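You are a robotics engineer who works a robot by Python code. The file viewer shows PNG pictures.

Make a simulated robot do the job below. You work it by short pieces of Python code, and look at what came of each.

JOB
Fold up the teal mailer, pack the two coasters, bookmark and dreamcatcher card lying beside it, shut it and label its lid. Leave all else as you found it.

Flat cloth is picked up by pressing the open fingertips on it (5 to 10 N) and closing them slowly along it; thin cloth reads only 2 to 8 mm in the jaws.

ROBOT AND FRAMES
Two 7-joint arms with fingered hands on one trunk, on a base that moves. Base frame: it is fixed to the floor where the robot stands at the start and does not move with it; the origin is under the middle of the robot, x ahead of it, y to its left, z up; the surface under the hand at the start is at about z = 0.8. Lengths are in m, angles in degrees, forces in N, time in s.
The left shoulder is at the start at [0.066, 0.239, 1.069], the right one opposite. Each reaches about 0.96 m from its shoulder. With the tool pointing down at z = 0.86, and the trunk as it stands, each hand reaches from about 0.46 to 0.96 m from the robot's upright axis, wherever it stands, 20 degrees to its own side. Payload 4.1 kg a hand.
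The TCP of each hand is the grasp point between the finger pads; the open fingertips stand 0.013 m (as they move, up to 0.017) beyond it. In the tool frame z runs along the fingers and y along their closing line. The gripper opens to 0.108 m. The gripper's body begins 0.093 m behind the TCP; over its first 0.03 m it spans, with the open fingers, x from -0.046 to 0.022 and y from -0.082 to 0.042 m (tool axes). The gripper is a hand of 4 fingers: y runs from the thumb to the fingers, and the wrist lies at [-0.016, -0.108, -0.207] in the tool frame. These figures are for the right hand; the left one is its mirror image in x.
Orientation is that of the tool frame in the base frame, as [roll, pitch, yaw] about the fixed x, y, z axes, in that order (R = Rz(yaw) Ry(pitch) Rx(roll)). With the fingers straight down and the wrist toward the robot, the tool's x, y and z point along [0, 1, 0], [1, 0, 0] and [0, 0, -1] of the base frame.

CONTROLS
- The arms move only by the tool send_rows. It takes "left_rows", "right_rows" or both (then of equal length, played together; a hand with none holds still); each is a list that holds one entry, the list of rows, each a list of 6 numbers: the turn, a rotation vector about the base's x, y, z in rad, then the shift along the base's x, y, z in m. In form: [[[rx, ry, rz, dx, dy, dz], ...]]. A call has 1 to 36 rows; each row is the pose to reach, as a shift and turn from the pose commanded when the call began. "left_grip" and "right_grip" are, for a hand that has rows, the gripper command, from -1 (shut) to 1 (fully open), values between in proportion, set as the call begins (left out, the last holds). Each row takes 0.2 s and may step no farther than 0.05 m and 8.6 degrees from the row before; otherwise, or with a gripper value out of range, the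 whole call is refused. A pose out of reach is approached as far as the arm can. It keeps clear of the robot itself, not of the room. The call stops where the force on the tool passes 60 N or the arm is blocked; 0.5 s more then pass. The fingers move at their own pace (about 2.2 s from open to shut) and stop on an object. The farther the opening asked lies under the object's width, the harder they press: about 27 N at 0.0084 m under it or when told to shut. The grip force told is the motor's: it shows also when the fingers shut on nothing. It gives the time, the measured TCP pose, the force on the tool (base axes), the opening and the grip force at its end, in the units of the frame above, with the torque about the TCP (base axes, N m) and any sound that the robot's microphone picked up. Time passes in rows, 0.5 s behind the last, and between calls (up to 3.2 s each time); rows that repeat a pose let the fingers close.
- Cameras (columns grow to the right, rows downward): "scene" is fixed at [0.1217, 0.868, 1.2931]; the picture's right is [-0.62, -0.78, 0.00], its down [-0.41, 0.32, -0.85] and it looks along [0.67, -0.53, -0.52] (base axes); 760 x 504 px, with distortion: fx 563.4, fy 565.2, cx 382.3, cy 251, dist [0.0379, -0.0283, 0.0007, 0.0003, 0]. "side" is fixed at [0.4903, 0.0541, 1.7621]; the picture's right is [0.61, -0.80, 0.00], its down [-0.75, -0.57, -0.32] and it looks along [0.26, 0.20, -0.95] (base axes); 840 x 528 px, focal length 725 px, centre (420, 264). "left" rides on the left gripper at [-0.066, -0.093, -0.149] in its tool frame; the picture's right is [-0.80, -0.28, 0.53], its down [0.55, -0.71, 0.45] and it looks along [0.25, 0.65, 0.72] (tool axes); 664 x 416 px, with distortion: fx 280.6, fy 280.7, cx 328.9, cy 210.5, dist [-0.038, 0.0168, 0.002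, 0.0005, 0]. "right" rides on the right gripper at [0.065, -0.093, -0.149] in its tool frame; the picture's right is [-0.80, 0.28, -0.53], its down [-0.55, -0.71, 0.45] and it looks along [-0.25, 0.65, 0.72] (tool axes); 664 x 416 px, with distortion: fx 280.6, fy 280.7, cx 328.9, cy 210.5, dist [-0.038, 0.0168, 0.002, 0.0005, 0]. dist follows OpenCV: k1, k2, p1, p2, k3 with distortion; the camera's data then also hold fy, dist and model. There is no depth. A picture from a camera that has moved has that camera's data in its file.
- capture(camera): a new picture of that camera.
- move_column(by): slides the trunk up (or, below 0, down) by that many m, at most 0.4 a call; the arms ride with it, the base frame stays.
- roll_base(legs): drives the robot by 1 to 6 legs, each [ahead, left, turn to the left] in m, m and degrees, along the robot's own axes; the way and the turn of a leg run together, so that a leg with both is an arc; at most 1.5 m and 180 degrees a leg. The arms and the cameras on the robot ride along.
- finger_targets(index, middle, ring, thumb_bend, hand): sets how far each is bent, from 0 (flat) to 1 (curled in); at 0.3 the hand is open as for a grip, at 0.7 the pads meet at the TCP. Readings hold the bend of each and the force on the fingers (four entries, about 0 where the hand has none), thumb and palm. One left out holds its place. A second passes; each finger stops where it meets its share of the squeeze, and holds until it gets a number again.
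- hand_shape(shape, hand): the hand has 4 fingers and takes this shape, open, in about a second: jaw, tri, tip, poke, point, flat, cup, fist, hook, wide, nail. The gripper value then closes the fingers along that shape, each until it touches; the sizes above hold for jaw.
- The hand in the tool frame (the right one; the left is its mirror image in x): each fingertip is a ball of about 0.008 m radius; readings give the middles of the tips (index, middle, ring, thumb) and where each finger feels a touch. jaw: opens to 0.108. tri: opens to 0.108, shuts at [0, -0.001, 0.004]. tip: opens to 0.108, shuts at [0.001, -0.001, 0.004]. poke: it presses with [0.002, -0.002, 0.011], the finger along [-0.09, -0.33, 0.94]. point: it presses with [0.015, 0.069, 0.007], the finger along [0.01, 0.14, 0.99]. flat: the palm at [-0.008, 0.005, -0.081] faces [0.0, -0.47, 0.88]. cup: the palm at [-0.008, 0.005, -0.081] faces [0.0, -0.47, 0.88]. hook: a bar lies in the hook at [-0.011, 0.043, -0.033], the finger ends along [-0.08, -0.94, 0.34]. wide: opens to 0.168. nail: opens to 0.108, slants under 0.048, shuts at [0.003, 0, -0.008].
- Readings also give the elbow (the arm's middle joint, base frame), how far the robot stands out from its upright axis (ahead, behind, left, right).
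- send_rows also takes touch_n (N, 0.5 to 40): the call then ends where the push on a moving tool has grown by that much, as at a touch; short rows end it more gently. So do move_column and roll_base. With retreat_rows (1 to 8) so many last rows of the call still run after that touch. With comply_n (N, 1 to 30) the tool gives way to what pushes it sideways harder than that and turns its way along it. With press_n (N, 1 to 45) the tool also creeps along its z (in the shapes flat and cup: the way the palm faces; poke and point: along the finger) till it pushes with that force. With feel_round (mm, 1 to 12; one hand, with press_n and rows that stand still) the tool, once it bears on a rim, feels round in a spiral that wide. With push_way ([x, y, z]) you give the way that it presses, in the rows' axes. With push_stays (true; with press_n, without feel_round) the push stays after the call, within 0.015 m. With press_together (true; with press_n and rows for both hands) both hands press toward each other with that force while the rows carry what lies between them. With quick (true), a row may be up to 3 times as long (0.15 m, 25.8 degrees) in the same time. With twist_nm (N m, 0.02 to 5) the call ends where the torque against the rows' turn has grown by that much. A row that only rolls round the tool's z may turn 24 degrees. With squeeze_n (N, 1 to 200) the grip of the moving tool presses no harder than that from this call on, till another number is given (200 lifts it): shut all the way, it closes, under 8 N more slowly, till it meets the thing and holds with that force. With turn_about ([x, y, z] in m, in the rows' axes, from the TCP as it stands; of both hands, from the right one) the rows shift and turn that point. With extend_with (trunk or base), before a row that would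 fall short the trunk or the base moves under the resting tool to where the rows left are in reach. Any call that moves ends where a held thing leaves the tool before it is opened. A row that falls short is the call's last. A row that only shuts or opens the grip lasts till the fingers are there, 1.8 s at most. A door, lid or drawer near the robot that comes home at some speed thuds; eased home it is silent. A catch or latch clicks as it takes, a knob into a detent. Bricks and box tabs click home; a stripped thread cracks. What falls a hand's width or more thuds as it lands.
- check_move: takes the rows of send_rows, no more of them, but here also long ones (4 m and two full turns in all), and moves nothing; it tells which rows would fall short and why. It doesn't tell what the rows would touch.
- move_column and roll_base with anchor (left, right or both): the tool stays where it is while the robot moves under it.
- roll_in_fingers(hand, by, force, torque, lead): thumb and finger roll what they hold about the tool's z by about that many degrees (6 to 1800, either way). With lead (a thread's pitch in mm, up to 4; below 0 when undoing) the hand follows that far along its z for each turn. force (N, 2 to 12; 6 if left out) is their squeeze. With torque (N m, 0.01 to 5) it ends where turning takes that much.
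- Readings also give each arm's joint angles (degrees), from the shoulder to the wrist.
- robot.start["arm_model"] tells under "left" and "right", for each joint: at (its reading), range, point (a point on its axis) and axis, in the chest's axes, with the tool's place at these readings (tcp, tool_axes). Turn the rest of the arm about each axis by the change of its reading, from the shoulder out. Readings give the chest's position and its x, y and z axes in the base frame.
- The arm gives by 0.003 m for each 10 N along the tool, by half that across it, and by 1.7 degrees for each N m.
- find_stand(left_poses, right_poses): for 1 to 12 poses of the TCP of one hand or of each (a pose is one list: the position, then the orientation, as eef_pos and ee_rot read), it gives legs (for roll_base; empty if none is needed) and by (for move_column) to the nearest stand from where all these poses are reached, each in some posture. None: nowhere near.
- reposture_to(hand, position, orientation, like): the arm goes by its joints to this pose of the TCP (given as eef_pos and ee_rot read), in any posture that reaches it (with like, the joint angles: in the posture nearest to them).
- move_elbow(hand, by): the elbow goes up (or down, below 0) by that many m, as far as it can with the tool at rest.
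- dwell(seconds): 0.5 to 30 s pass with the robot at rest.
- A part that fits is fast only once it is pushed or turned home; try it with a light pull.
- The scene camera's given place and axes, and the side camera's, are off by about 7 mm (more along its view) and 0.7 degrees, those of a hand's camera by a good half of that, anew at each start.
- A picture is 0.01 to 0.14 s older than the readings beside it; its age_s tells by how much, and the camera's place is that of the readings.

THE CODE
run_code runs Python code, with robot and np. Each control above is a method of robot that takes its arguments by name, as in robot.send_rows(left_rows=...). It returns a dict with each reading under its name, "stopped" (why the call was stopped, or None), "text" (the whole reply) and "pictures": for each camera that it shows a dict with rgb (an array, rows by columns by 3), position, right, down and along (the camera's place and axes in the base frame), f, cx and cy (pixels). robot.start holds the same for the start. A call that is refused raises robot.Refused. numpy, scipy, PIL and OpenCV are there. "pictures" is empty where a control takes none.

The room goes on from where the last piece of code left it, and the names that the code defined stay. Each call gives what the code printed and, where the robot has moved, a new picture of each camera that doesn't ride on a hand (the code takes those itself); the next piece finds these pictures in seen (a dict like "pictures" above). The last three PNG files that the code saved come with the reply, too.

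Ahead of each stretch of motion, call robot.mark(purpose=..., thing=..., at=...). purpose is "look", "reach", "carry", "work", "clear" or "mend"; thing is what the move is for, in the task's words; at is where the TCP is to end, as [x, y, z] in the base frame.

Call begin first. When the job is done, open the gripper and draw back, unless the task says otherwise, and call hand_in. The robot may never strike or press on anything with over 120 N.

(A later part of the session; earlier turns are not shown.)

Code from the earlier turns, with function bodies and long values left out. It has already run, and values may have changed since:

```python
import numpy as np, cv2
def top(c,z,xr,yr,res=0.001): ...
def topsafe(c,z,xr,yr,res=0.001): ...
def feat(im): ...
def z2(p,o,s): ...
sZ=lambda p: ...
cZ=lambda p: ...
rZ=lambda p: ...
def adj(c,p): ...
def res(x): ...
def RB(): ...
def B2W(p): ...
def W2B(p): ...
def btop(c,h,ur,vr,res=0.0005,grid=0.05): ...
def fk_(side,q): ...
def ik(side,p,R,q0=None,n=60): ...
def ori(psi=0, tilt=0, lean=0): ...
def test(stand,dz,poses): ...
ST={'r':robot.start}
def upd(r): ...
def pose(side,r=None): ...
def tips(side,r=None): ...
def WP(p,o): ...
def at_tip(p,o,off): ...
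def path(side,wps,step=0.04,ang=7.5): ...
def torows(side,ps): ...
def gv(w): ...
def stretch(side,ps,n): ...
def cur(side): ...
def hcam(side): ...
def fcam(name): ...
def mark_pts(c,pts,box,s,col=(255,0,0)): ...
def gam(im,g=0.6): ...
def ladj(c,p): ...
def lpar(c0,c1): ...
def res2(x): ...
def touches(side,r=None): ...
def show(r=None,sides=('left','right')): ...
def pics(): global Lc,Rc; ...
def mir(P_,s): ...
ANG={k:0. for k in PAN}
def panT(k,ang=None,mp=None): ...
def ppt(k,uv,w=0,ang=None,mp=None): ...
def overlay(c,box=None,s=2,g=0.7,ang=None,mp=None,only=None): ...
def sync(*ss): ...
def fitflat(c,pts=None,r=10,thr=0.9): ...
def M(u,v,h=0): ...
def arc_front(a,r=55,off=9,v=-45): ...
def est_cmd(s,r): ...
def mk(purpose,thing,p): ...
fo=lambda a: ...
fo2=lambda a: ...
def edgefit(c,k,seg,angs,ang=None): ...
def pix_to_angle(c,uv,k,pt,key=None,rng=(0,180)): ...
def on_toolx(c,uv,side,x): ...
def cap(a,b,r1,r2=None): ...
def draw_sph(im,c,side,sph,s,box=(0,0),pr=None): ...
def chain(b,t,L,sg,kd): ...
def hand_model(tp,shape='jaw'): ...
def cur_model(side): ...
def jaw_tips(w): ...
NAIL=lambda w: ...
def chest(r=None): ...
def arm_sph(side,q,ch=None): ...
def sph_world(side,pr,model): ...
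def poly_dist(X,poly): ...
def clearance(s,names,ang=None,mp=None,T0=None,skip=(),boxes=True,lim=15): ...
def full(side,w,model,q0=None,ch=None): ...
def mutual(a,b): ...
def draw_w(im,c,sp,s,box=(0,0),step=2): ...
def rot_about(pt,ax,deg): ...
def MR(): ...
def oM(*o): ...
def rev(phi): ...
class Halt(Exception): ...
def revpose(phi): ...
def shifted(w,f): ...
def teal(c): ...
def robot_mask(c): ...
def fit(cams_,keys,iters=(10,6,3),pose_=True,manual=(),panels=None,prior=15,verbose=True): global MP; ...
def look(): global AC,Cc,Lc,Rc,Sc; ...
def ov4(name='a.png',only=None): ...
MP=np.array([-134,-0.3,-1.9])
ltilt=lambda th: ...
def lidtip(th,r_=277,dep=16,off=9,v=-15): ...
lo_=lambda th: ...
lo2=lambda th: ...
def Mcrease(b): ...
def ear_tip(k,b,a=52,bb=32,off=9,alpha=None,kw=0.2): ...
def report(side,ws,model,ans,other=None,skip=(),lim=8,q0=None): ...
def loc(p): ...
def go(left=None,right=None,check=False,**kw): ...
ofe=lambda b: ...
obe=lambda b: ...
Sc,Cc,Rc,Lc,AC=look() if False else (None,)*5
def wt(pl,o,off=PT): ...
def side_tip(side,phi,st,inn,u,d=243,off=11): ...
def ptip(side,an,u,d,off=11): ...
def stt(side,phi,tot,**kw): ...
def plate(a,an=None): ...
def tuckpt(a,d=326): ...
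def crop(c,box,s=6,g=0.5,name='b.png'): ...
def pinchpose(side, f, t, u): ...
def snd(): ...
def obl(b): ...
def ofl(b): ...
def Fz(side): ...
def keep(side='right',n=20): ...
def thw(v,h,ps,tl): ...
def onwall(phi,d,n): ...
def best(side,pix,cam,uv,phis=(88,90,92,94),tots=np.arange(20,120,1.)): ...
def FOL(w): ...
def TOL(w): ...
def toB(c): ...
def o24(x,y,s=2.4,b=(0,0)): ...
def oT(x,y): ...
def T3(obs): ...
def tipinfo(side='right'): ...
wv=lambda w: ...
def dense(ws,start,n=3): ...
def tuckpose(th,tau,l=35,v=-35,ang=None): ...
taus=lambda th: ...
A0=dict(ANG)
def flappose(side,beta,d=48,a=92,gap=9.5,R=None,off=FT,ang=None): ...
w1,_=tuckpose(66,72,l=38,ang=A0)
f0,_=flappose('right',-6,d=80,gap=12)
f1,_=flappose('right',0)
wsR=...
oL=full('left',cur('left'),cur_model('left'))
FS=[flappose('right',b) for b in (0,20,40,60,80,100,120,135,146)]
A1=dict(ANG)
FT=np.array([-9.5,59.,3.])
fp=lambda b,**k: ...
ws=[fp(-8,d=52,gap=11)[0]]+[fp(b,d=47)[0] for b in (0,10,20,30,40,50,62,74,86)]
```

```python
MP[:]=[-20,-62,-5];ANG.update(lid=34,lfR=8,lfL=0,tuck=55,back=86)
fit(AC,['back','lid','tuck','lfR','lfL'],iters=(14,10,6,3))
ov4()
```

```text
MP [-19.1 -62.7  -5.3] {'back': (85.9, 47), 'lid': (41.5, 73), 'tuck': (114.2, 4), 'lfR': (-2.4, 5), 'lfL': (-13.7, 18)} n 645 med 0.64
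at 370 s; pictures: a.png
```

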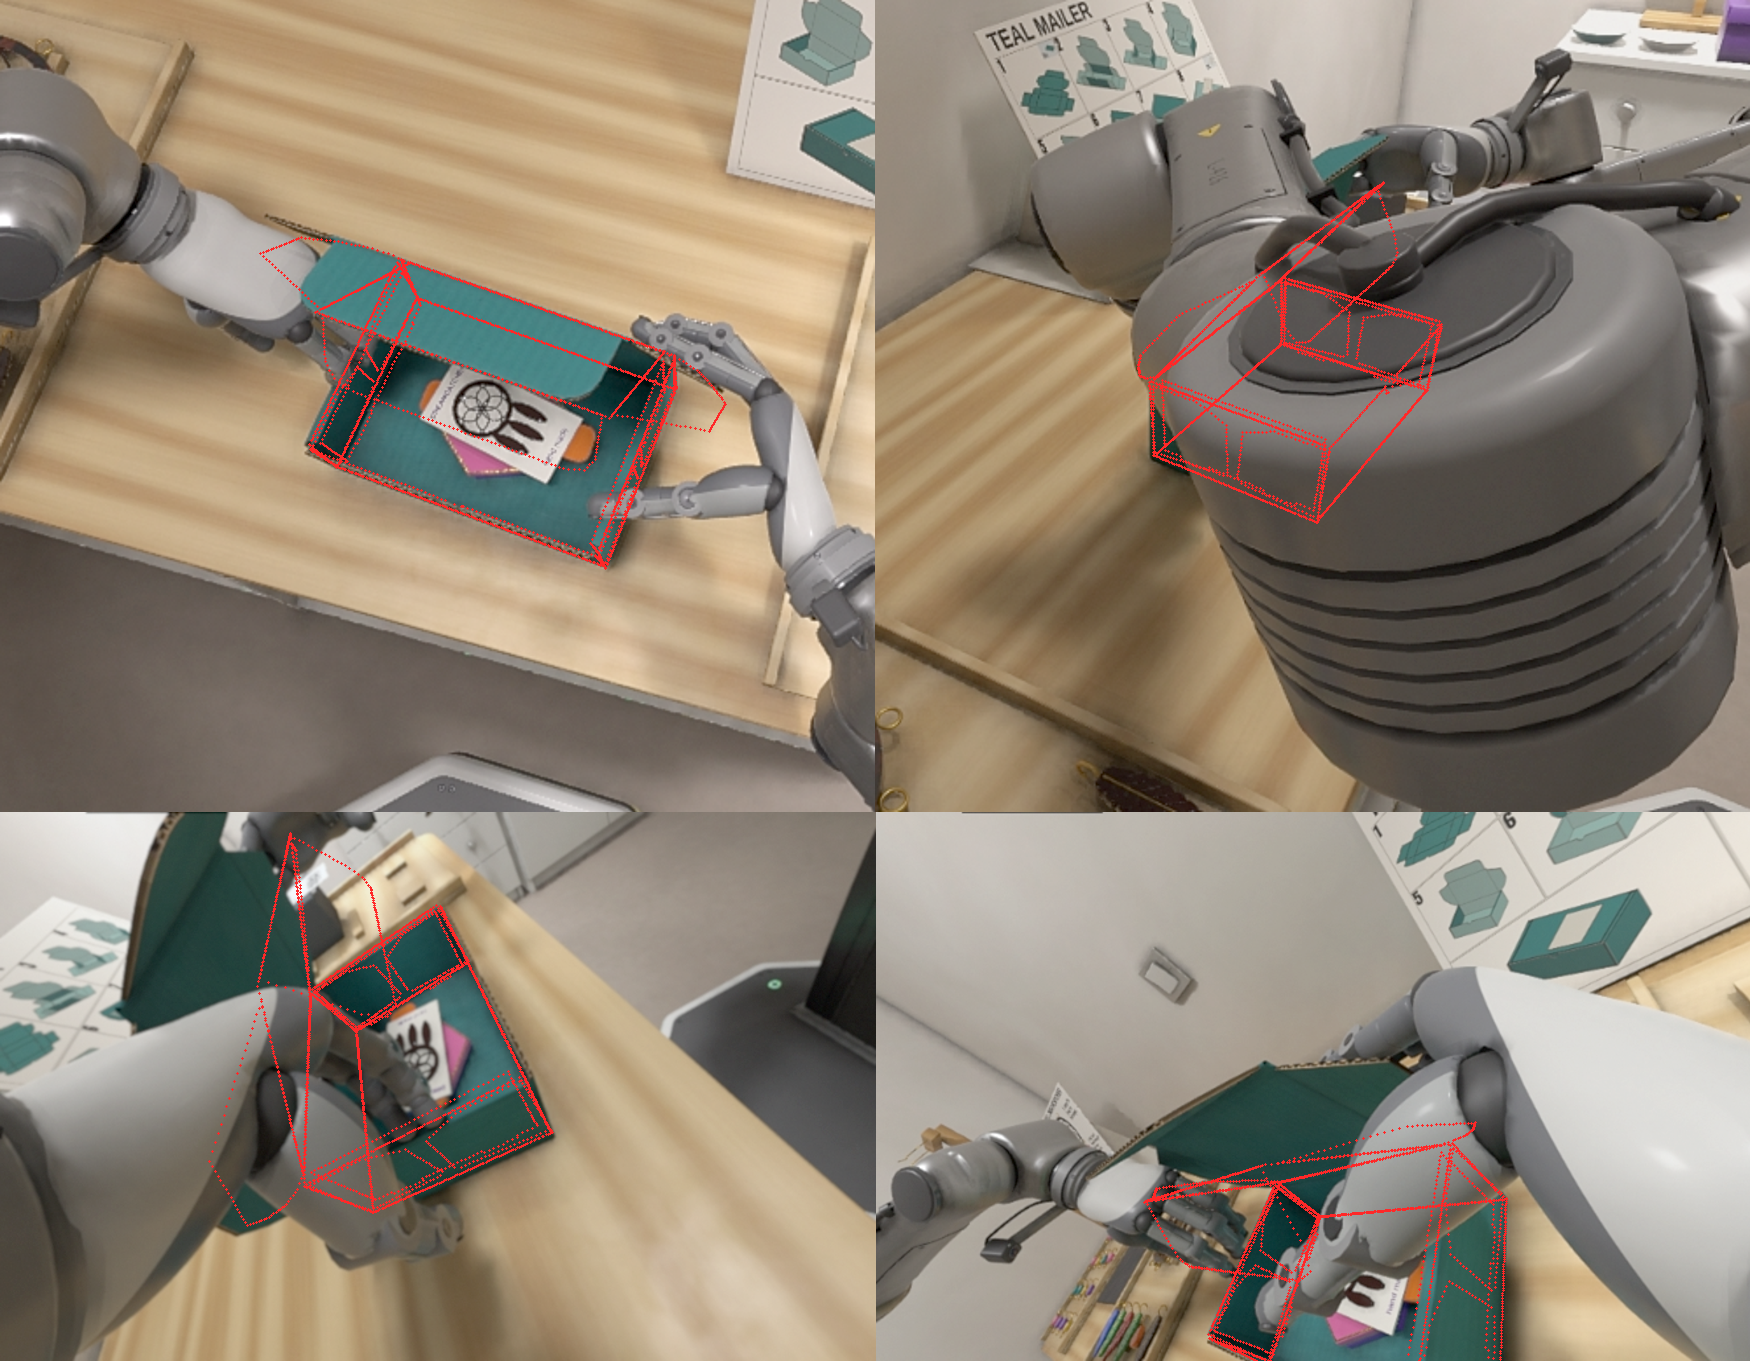

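```python
ANG.update(lid=23,lfR=10,lfL=0,tuck=55,back=86)
fit(AC,['lid'],iters=(8,5,3),pose_=False)
fit(AC,['back','lid','tuck','lfR','lfL'],iters=(5,3))
ov4()
```

```text
MP [-19.1 -62.7  -5.3] {'lid': (21.0, 93)} n 735 med 0.56
MP [-19.8 -63.   -4.9] {'back': (85.1, 45), 'lid': (22.0, 70), 'tuck': (50.0, 90), 'lfR': (16.2, 12), 'lfL': (2.8, 55)} n 756 med 0.45
at 370 s; pictures: a.png
```

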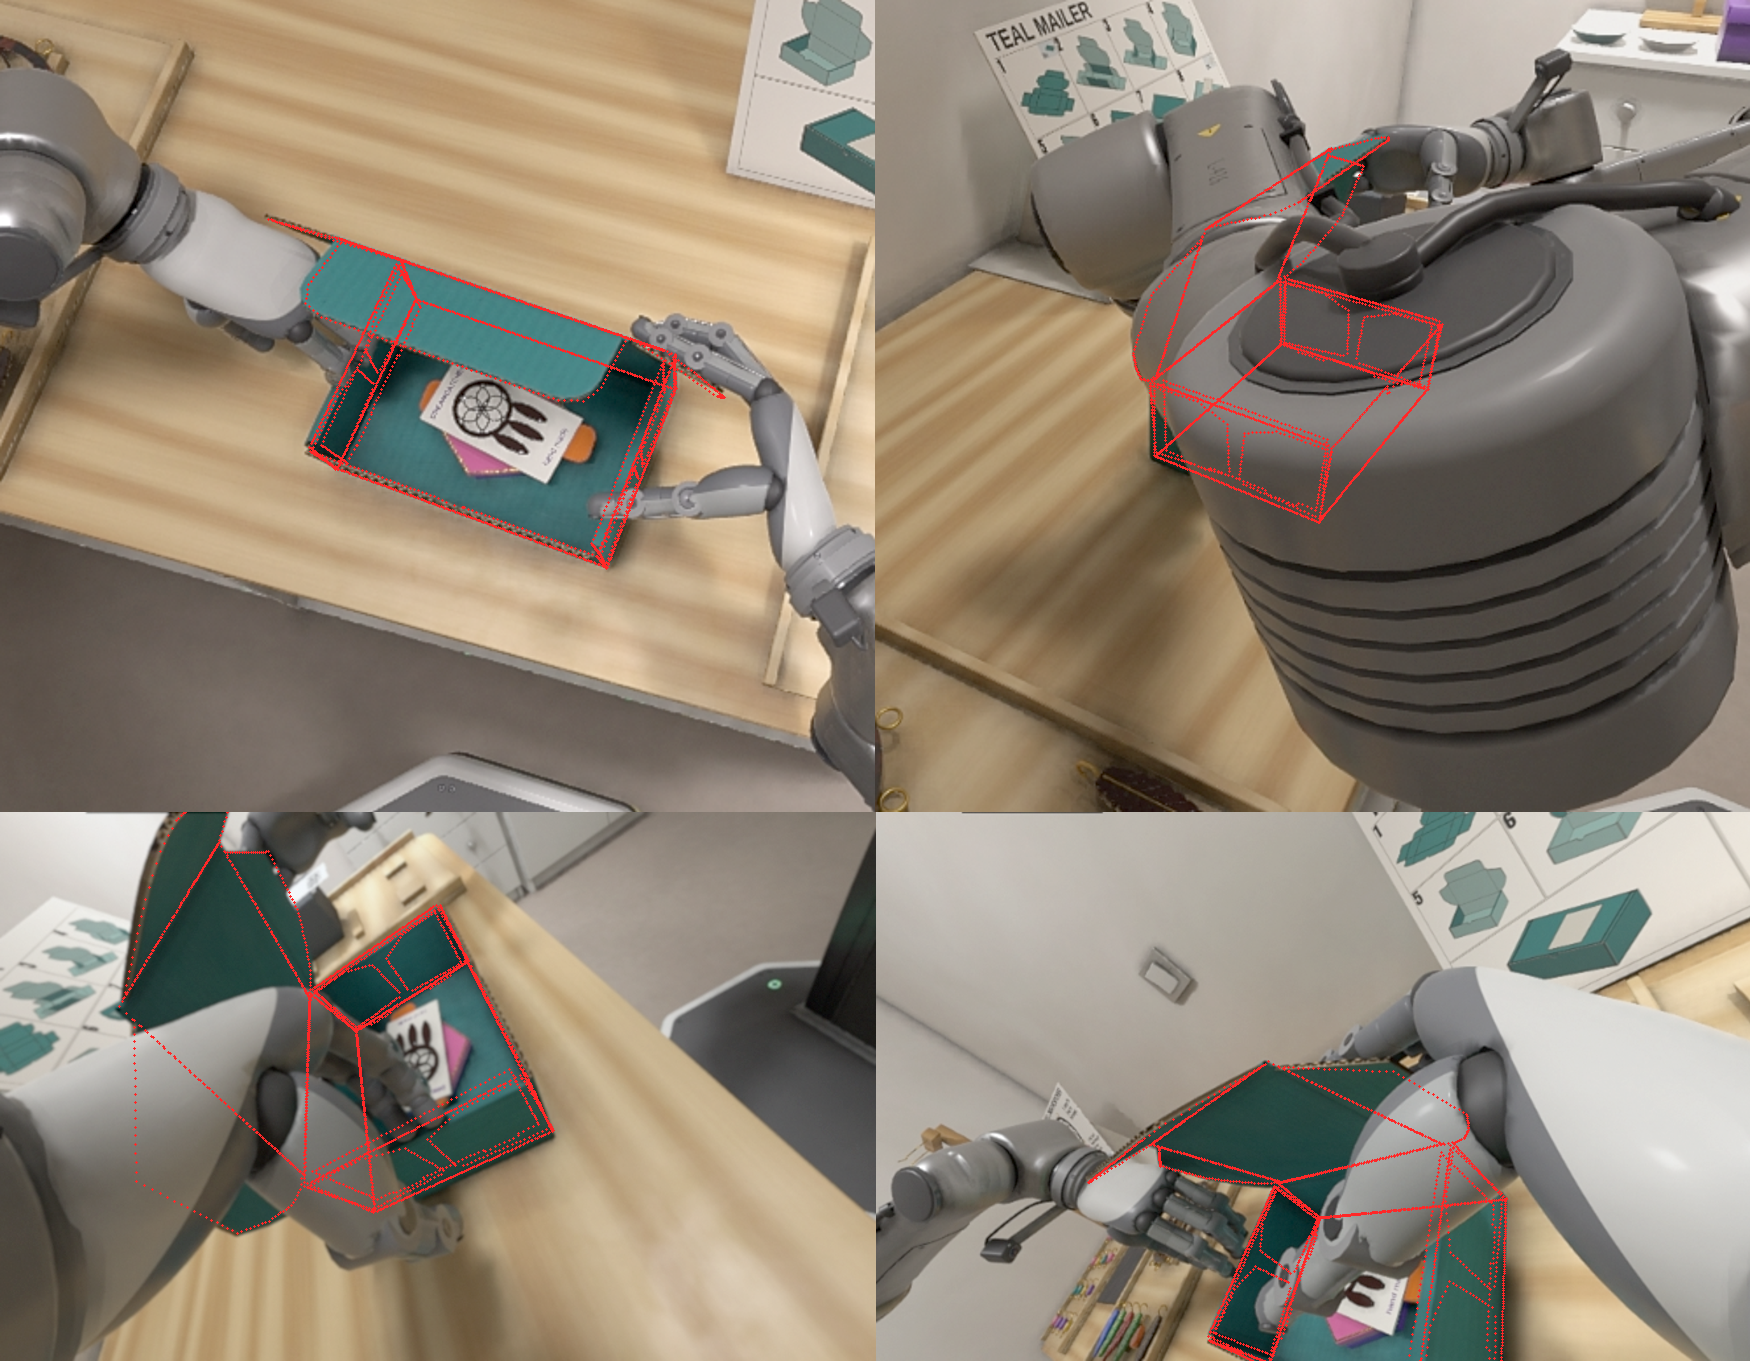

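```python
A2=dict(ANG);A2.update(back=84,lid=5,lfR=0,lfL=0,tuck=54)
def flappinch(side,beta,psih,d=17,a=88,ang=None,off=(0,0,3.5),w=0,lean=88):
    an=dict(A2 if ang is None else ang);k='lfR' if side=='right' else 'lfL';an[k]=beta;s=-1 if side=='right' else 1
    p=ppt(k,(143.5+a,s*(102+d)),w,an)[0];R=oM(s*psih,0,-s*lean)
    return (p-R@(np.array(off)*np.array([-s,1,1])),R),an
oL=full('left',cur('left'),cur_model('left'))
FS=[flappinch('right',b,b+22) for b in (0,15,30,45,60,72)]
report('right',[f[0] for f in FS],hand_model(jaw_tips(2)),[f[1] for f in FS],other=oL,lim=9)
print('push')
PS=[flappinch('right',b,ph,d=d,off=(-3,y,4),w=-9.5) for b,ph,d,y in ((80,94,30,25),(95,94,44,35),(110,94,46,35),(125,94,46,35),(142,94,46,35))]
report('right',[f[0] for f in PS],hand_model(jaw_tips(55)),[f[1] for f in PS],other=oL,lim=12)
print(go(right=[f[0] for f in FS+PS],check=True)['text'][:100])
```

```text
0 [  51 -192  157] {'thumbtip/lid': 9, 'index/lfR': -3, 'indextip/lfR': -2, 'middle/lfR': 8, 'middletip/lfR': -2, 'ring/lfR': 5, 'ringtip/lfR': -3, 'thumbtip/lfR': 2} ('thumbtip', 'middle', 205) [104  -9 140] 
1 [  46 -190  157] {'thumbtip/lid': 9, 'index/lfR': -3, 'indextip/lfR': -2, 'middle/lfR': 8, 'middletip/lfR': -2, 'ring/lfR': 5, 'ringtip/lfR': -3, 'thumbtip/lfR': 2} ('thumbtip', 'middle', 201) [106 -15 135] 
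2 [  41 -188  157] {'thumbtip/lid': 9, 'index/lfR': -3, 'indextip/lfR': -2, 'middle/lfR': 8, 'middletip/lfR': -2, 'ring/lfR': 5, 'ringtip/lfR': -3, 'thumbtip/lfR': 2} ('thumbtip', 'middle', 197) [103  -8 134] 
3 [  38 -184  157] {'index/lfR': -3, 'indextip/lfR': -2, 'middle/lfR': 8, 'middletip/lfR': -2, 'ring/lfR': 5, 'ringtip/lfR': -3, 'thumbtip/lfR': 2} ('wrist', 'index', 179) [ 98 -34 170] 
4 [  35 -179  157] {'index/lfR': -3, 'indextip/lfR': -2, 'middle/lfR': 8, 'middletip/lfR': -2, 'ring/lfR': 5, 'ringtip/lfR': -4, 'thumbtip/lfR': 2} ('wrist', 'index', 129) [ 91 -69 170] SHORT 0.007
5 [  34 -175  158] {'thumbtip/lid': 8, 'index/lfR': -3, 'indextip/lfR': -2, 'middle/lfR': 8, 'middletip/lfR': -2, 'ring/lfR': 5, 'ringtip/lfR': -4, 'thumbtip/lfR': 2} ('wrist', 'index', 85) [ 84 -85 170] SHORT 0.015
push
0 [  25 -159  161] {'index/lfR': 8, 'indextip/lfR': 9, 'middletip/lfR': 9, 'ringtip/lfR': 8} ('wrist', 'index', 83) [ 84 -87 170] SHORT 0.015
1 [  11 -138  161] {'index/lfR': 5, 'indextip/lfR': -1, 'middletip/lfR': -1, 'ring/lfR': 11, 'ringtip/lfR': 0} ('wrist', 'index', 82) [ 83 -91 170] SHORT 0.016
2 [  10 -126  161] {'index/lfR': 10, 'indextip/lfR': -1, 'middletip/lfR': 0, 'ringtip/lfR': 1} ('wrist', 'index', 77) [ 82 -92 170] SHORT 0.017
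3 [  14 -114  161] {'indextip/lfR': -1, 'middletip/lfR': -1, 'ringtip/lfR': 2} ('wrist', 'index', 68) [ 80 -92 170] SHORT 0.019
4 [  22 -103  161] {'indextip/lfR': -1, 'middletip/lfR': -1, 'ringtip/lfR': 3} ('wrist', 'index', 56) [ 78 -92 170] SHORT 0.022
19 rows: right hand would fall short: row 12, 13, 14, 15, 16, 17, 18, 19 (row 12: the arm would meet the robot's body; short by 0.002 m and 7.0 degrees; another posture of the arm reaches the last pose; with extend_with the robot looks for a place from which the rows are in reach)
right hand would fall short: row 12, 13, 14, 15, 16, 17, 18, 19 (row 12: the arm would meet the robo
at 370 s; pictures: scene, side
```

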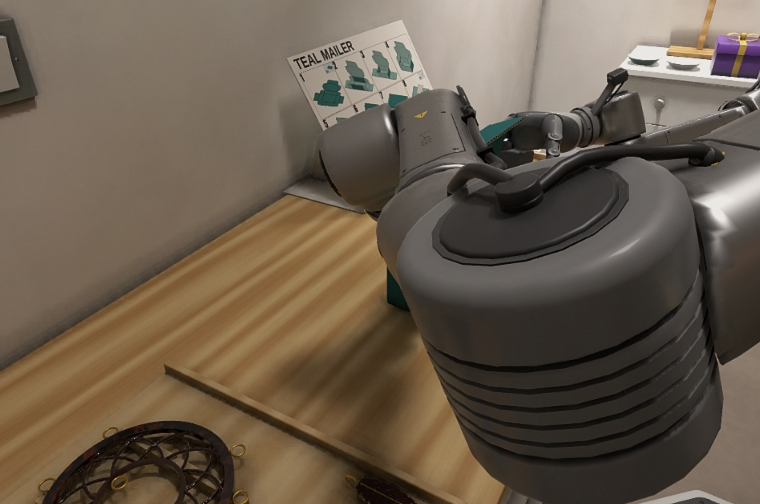

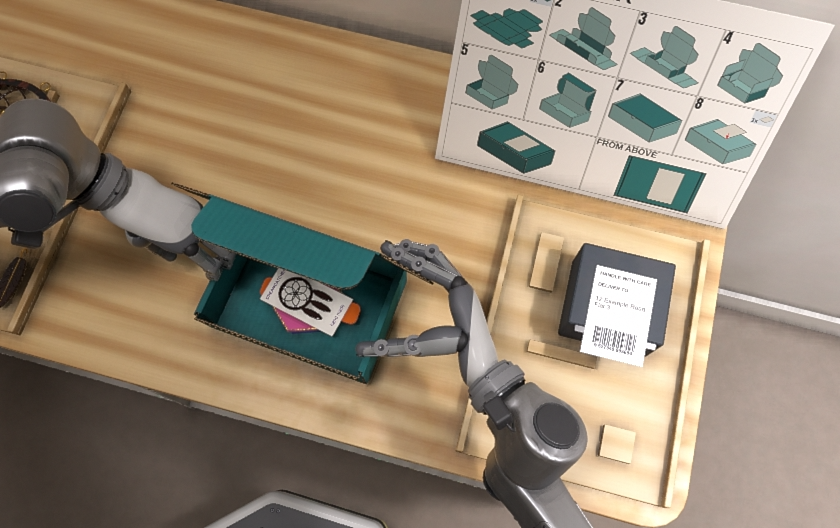

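```python
for ln,a in ((62,76),(50,72)):
    print('lean',ln)
    FS=[flappinch('right',b,b+22,lean=ln,a=a) for b in (0,15,30,45,60,72)]
    report('right',[f[0] for f in FS[::2]+FS[-1:]],hand_model(jaw_tips(2)),[f[1] for f in FS[::2]+FS[-1:]],other=oL,lim=9)
    PS=[flappinch('right',b,ph,d=d,off=(-3,y,4),w=-9.5,lean=ln,a=a+10) for b,ph,d,y in ((80,90,30,25),(95,86,44,35),(110,82,46,35),(125,80,46,35),(142,80,46,35))]
    report('right',[f[0] for f in PS[::2]],hand_model(jaw_tips(55)),[f[1] for f in PS[::2]],other=oL,lim=12)
    go(right=[f[0] for f in FS+PS],check=True)
```

```text
lean 62
0 [  51 -191  147] {'thumbtip/lid': 8, 'index/lfR': -3, 'indextip/lfR': -1, 'middle/lfR': 7, 'middletip/lfR': -4, 'ring/lfR': 1, 'ringtip/lfR': -8, 'thumbtip/lfR': 1} ('thumbtip', 'middle', 202) [116 -43 148] 
1 [  41 -187  147] {'thumbtip/lid': 9, 'index/lfR': -2, 'indextip/lfR': -1, 'middle/lfR': 7, 'middletip/lfR': -4, 'ring/lfR': 1, 'ringtip/lfR': -8, 'thumbtip/lfR': 1} ('thumbtip', 'middle', 194) [117 -83 151] 
2 [  35 -179  147] {'thumbtip/lid': 9, 'index/lfR': -2, 'indextip/lfR': 0, 'middle/lfR': 7, 'middletip/lfR': -4, 'ring/lfR': 1, 'ringtip/lfR': -8, 'thumbtip/lfR': 1} ('arm', 'index', 129) [ 102 -110  156] 
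3 [  34 -175  147] {'thumbtip/lid': 8, 'index/lfR': -2, 'indextip/lfR': 0, 'middle/lfR': 7, 'middletip/lfR': -4, 'ring/lfR': 1, 'ringtip/lfR': -8, 'thumbtip/lfR': 1} ('arm', 'index', 80) [  92 -113  155] 
0 [  25 -159  160] {'index/lfR': 11, 'indextip/lfR': 10, 'middletip/lfR': 9, 'ringtip/lfR': 7} ('arm', 'index', 90) [  94 -103  147] 
1 [   4 -126  160] {'index/lfR': 9, 'indextip/lfR': -4, 'middletip/lfR': 1, 'ringtip/lfR': 6} ('thumb', 'middle', 106) [  98 -101  144] 
2 [  16 -104  160] {'index/lfR': 10, 'indextip/lfR': -6, 'middletip/lfR': 2} ('thumb', 'middle', 86) [ 95 -99 145] 
20 rows: every row is in reach
lean 50
0 [  51 -191  143] {'indextip/lid': 8, 'thumbtip/lid': 8, 'index/lfR': -2, 'indextip/lfR': 0, 'middle/lfR': 7, 'middletip/lfR': -4, 'ring/lfR': -1, 'ringtip/lfR': -8, 'thumbtip/lfR': 1} ('thumbtip', 'middle', 202) [121 -56 146] 
1 [  42 -187  144] {'thumbtip/lid': 8, 'index/lfR': -2, 'indextip/lfR': 0, 'middle/lfR': 7, 'middletip/lfR': -4, 'ring/lfR': -1, 'ringtip/lfR': -8, 'thumbtip/lfR': 1} ('thumbtip', 'middle', 194) [121 -97 155] 
2 [  36 -179  144] {'thumbtip/lid': 8, 'index/lfR': -1, 'indextip/lfR': 0, 'middle/lfR': 7, 'middletip/lfR': -4, 'ring/lfR': -1, 'ringtip/lfR': -8, 'thumbtip/lfR': 1} ('arm', 'index', 113) [ 103 -113  142] 
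3 [  34 -175  144] {'thumbtip/lid': 8, 'index/lfR': -1, 'indextip/lfR': 0, 'middle/lfR': 7, 'middletip/lfR': -4, 'ring/lfR': -1, 'ringtip/lfR': -8, 'thumbtip/lfR': 1} ('arm', 'index', 65) [  93 -113  141] 
0 [  26 -159  156] {'index/lfR': 11, 'indextip/lfR': 10, 'middletip/lfR': 9, 'ringtip/lfR': 6} ('arm', 'index', 82) [  96 -113  138] 
1 [   5 -126  157] {'index/lfR': 7, 'indextip/lfR': -5, 'middletip/lfR': 2, 'ringtip/lfR': 8} ('thumb', 'middle', 105) [ 100 -111  135] 
2 [  17 -104  157] {'index/lfR': 6, 'indextip/lfR': -8, 'middletip/lfR': 3} ('thumb', 'middle', 86) [  96 -109  136] 
21 rows: every row is in reach
at 370 s; pictures: scene, side
```

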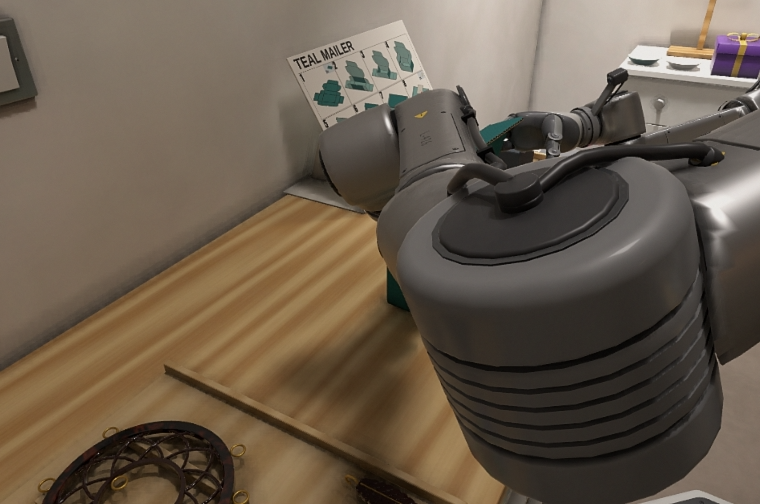

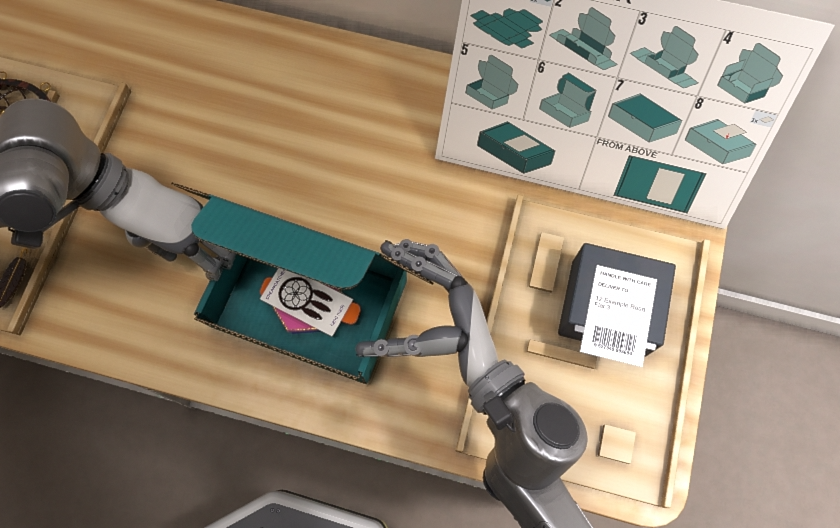

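```python
fpR=lambda b,dl=20,**k:flappinch('right',b,b+dl,lean=66,a=78,**k)
g0,_=fpR(2,dl=17)
mk('mend','right lid flap of the mailer',g0[0])
p,R=cur('right')
r=go(right=[(p+[26,-7,-4],oM(-5,0,78),13),(g0[0],g0[1],8)],rg=0,squeeze_n=20,quiet=True)
r=go(right=[g0]*2)
show();tipinfo()
look()
ANG.update(A2);ANG['lfR']=3
fit(AC,['back','lid','tuck','lfR','lfL'],iters=(8,5,3))
ov4()
```

```text
t 374.4 stopped: None
  right tcp [  51.3 -189.8  148.1] ori [-24.2  -0.   66. ] F [-0.1  0.  -0.2] w 0.0472 gf 0.2 wide ff [0.1, 0.1, 0.1, 0.1, 0.0, 0.0]
     tips [[111, -209, 154], [55, -193, 138], [102, -225, 124], [27, -177, 145]] touch None q [20, 46, -55, 115, -21, -35, 145]
t 374.4 stopped: None
  left tcp [-21.9  79.9  83.1] ori [-89.6   1.   -3.4] F [ 0.5 -1.4 17.2] w 0.0447 gf 0.1 jaw ff [0.0, 17.1, 0.1, 0.0, 0.1, 0.0]
     tips [[-31, 50, 80], [-12, 50, 79], [6, 50, 82], [-20, 110, 80]] touch [None, [-8.3, 51.7, 71.1], None, None] q [45, 61, -58, 115, 93, -54, -36]
  right tcp [  51.3 -189.8  148.1] ori [-24.2  -0.   66. ] F [-0.1  0.  -0.2] w 0.0472 gf 0.2 wide ff [0.1, 0.1, 0.1, 0.1, 0.0, 0.0]
     tips [[111, -209, 154], [55, -193, 138], [102, -225, 124], [27, -177, 145]] touch None q [20, 46, -55, 115, -21, -35, 145]
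tips tool [[8.4, 62.6, 3.7], [-9.9, 4.1, 3.1], [-26.8, 60.3, -0.4], [-1.5, -27.3, 3.2]] touch [] bend [0.3, 0.71, 0.32, 0.51] ff [0.1, 0.1, 0.1, 0.1, 0.0, 0.0]
MP [-16.4 -62.1  -6.7] {'back': (89.3, 15), 'lid': (1.1, 11), 'tuck': (56.4, 18), 'lfR': (3.0, 3), 'lfL': (0.0, 2)} n 480 med 0.82
at 375 s; pictures: scene, side, a.png
```

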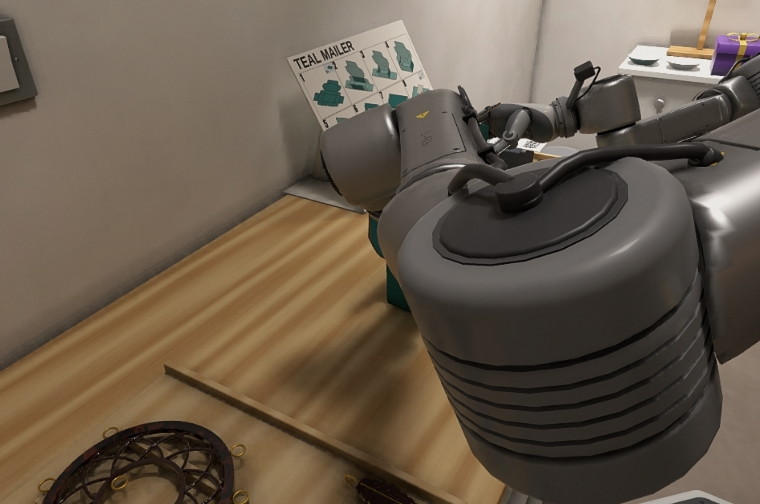

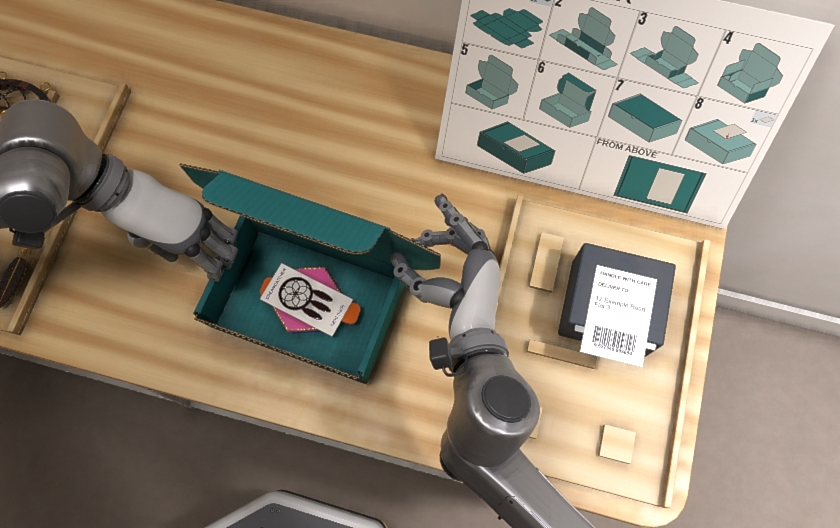

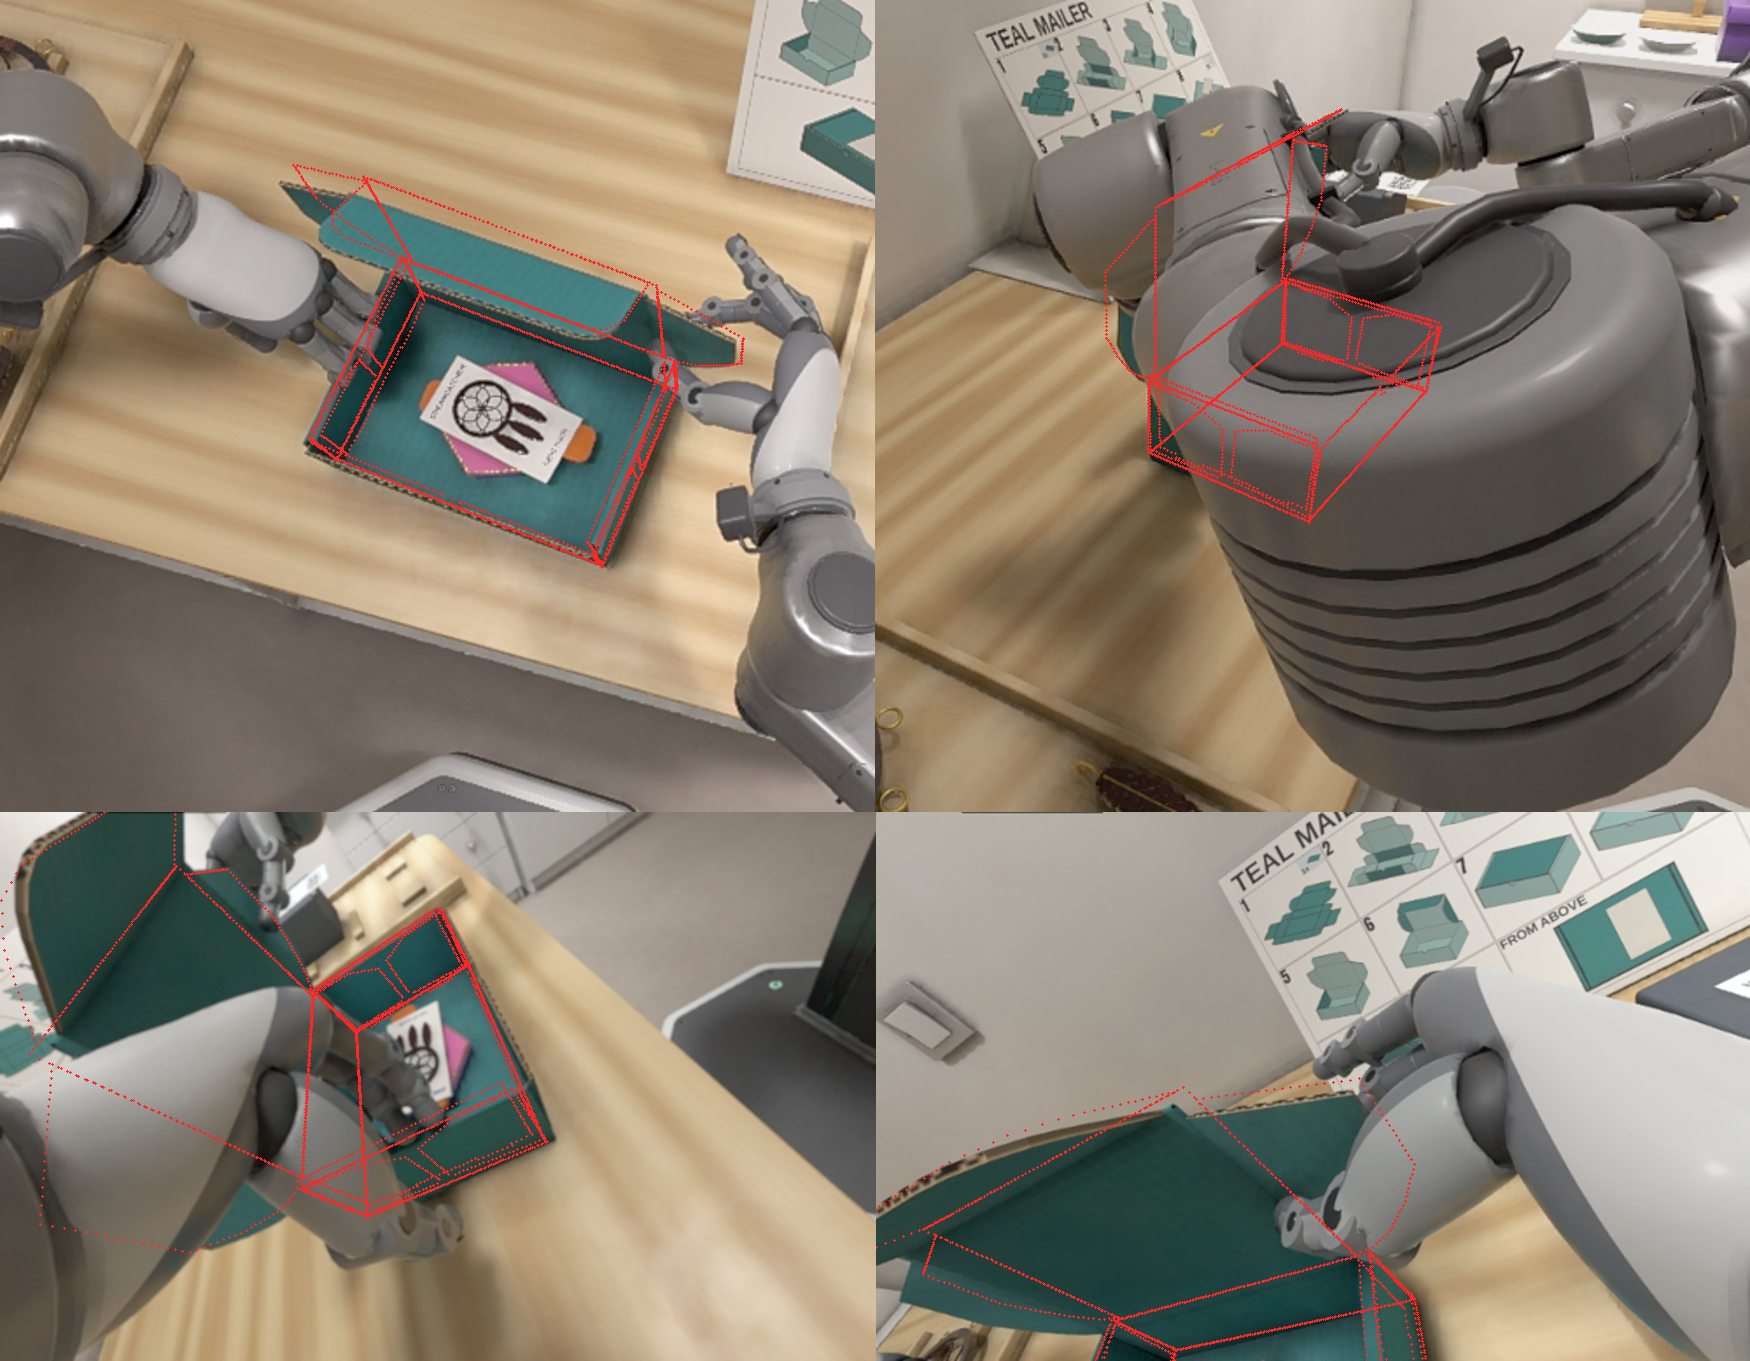

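```python
r=go(right=[g0]*2,rg=wv(26),squeeze_n=20);tipinfo()
```

```text
t 377.4 stopped: None
  right tcp [  50.6 -188.9  147.7] ori [-24.1   0.4  66. ] F [0.5 1.4 0.5] w 0.0362 gf 20.1 wide ff [0.0, 10.4, 0.0, 0.0, 10.1, 0.0]
     tips [[91, -197, 152], [52, -192, 134], [93, -219, 123], [41, -183, 148]] touch [None, [47.4, -191.6, 132.7], None, [46.5, -184.6, 147.0]] q [20, 46, -55, 115, -21, -35, 145]
tips tool [[7.3, 40.4, 6.3], [-13.8, 2.4, 3.9], [-26.9, 51.1, 1.3], [1.2, -11.4, 0.8]] touch [None, [-15.2, -2.0, 2.6], None, [0.3, -5.5, 2.3]] bend [0.44, 0.71, 0.38, 0.63] ff [0.0, 10.4, 0.0, 0.0, 10.1, 0.0]
at 377 s; pictures: scene, side
```

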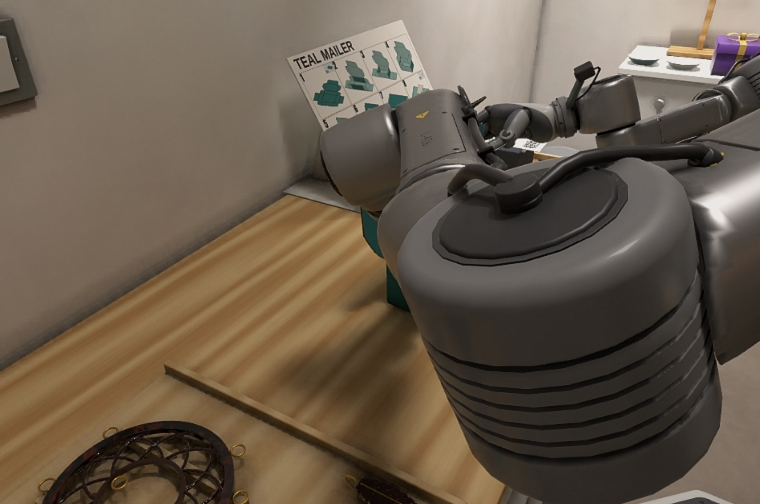

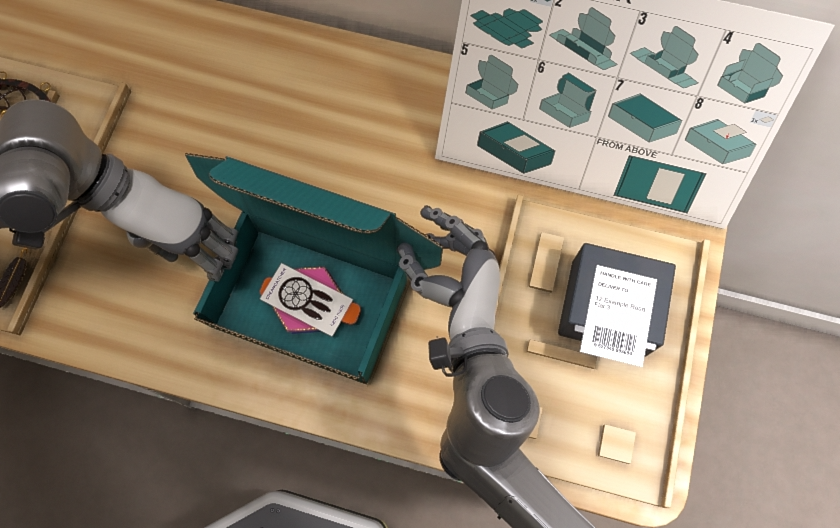

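```python
r=go(right=[g0]*3,rg=0,squeeze_n=22);tipinfo()
```

```text
t 378.5 stopped: None
  right tcp [  49.7 -190.1  147.3] ori [-24.   -0.3  65.9] F [ 0.1  3.5 -0.2] w 0.0171 gf 22.0 wide ff [0.0, 11.1, 0.0, 0.0, 11.6, 0.0]
     tips [[84, -196, 152], [52, -191, 137], [85, -217, 121], [41, -185, 148]] touch [None, [47.8, -188.3, 137.4], None, [46.5, -185.2, 147.3]] q [20, 47, -55, 115, -20, -35, 145]
tips tool [[8.2, 33.8, 5.8], [-9.4, 2.7, 4.9], [-27.5, 43.4, 1.5], [0.7, -10.3, 1.1]] touch [None, [-8.7, -2.4, 4.9], None, [1.3, -4.9, 2.9]] bend [0.49, 0.71, 0.44, 0.63] ff [0.0, 11.1, 0.0, 0.0, 11.6, 0.0]
at 378 s; pictures: scene, side
```

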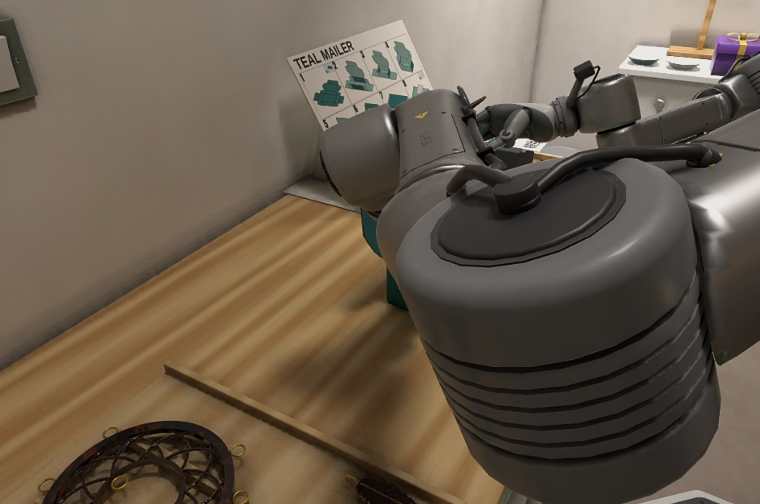

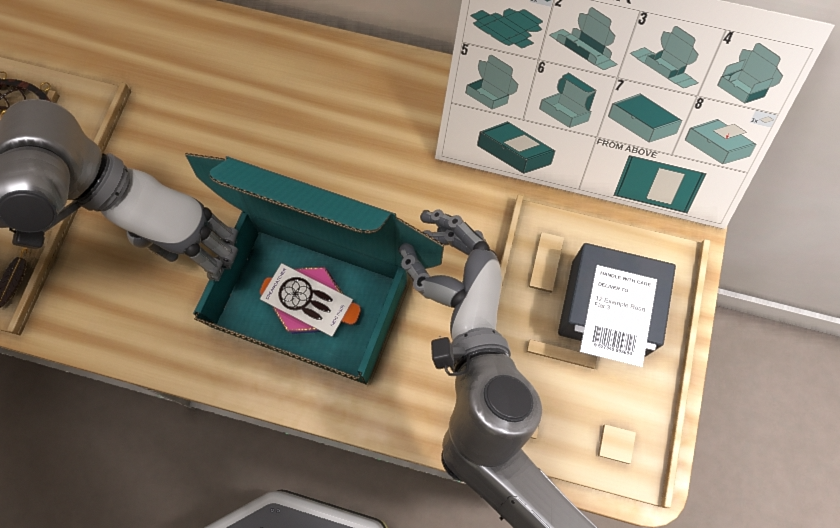

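```python
upd(robot.dwell(seconds=4.5));show();tipinfo()
look()
MP[:]=[-19.8,-63,-4.9];ANG.update(A2);ANG['lfR']=3
fit(AC,['back','lid','tuck','lfR','lfL'],iters=(8,5,3))
ov4()
```

```text
t 383.0 stopped: None
  left tcp [-21.9  79.6  83.1] ori [-89.5   1.2  -3.4] F [ 0.2 -2.2 17.3] w 0.0444 gf 0.1 jaw ff [0.0, 17.3, 0.1, 0.0, 0.0, 0.0]
     tips [[-31, 49, 81], [-13, 50, 81], [7, 50, 82], [-20, 110, 80]] touch [None, [-8.3, 52.6, 70.0], None, None] q [45, 61, -58, 115, 93, -54, -36]
  right tcp [  49.5 -191.6  147.9] ori [-24.1  -0.2  66. ] F [ 0.   2.2 -0.1] w 0.0083 gf 22.4 wide ff [0.0, 16.5, 0.0, 0.0, 16.4, 0.0]
     tips [[77, -197, 153], [55, -192, 137], [56, -207, 123], [44, -186, 147]] touch [None, [51.1, -191.7, 138.4], None, [48.9, -186.9, 147.3]] q [20, 47, -54, 115, -20, -35, 145]
tips tool [[7.3, 27.2, 3.3], [-9.1, 5.2, 5.9], [-27.2, 11.9, -0.8], [0.4, -7.1, 2.8]] touch [None, [-8.5, 1.5, 4.3], None, [1.1, -2.5, 3.9]] bend [0.56, 0.7, 0.68, 0.71] ff [0.0, 16.5, 0.0, 0.0, 16.4, 0.0]
MP [-19.7 -63.3  -5.1] {'back': (88.3, 24), 'lid': (-4.1, 52), 'tuck': (54.8, 82), 'lfR': (16.8, 29), 'lfL': (3.7, 62)} n 661 med 0.48
at 383 s; pictures: scene, side, a.png
```

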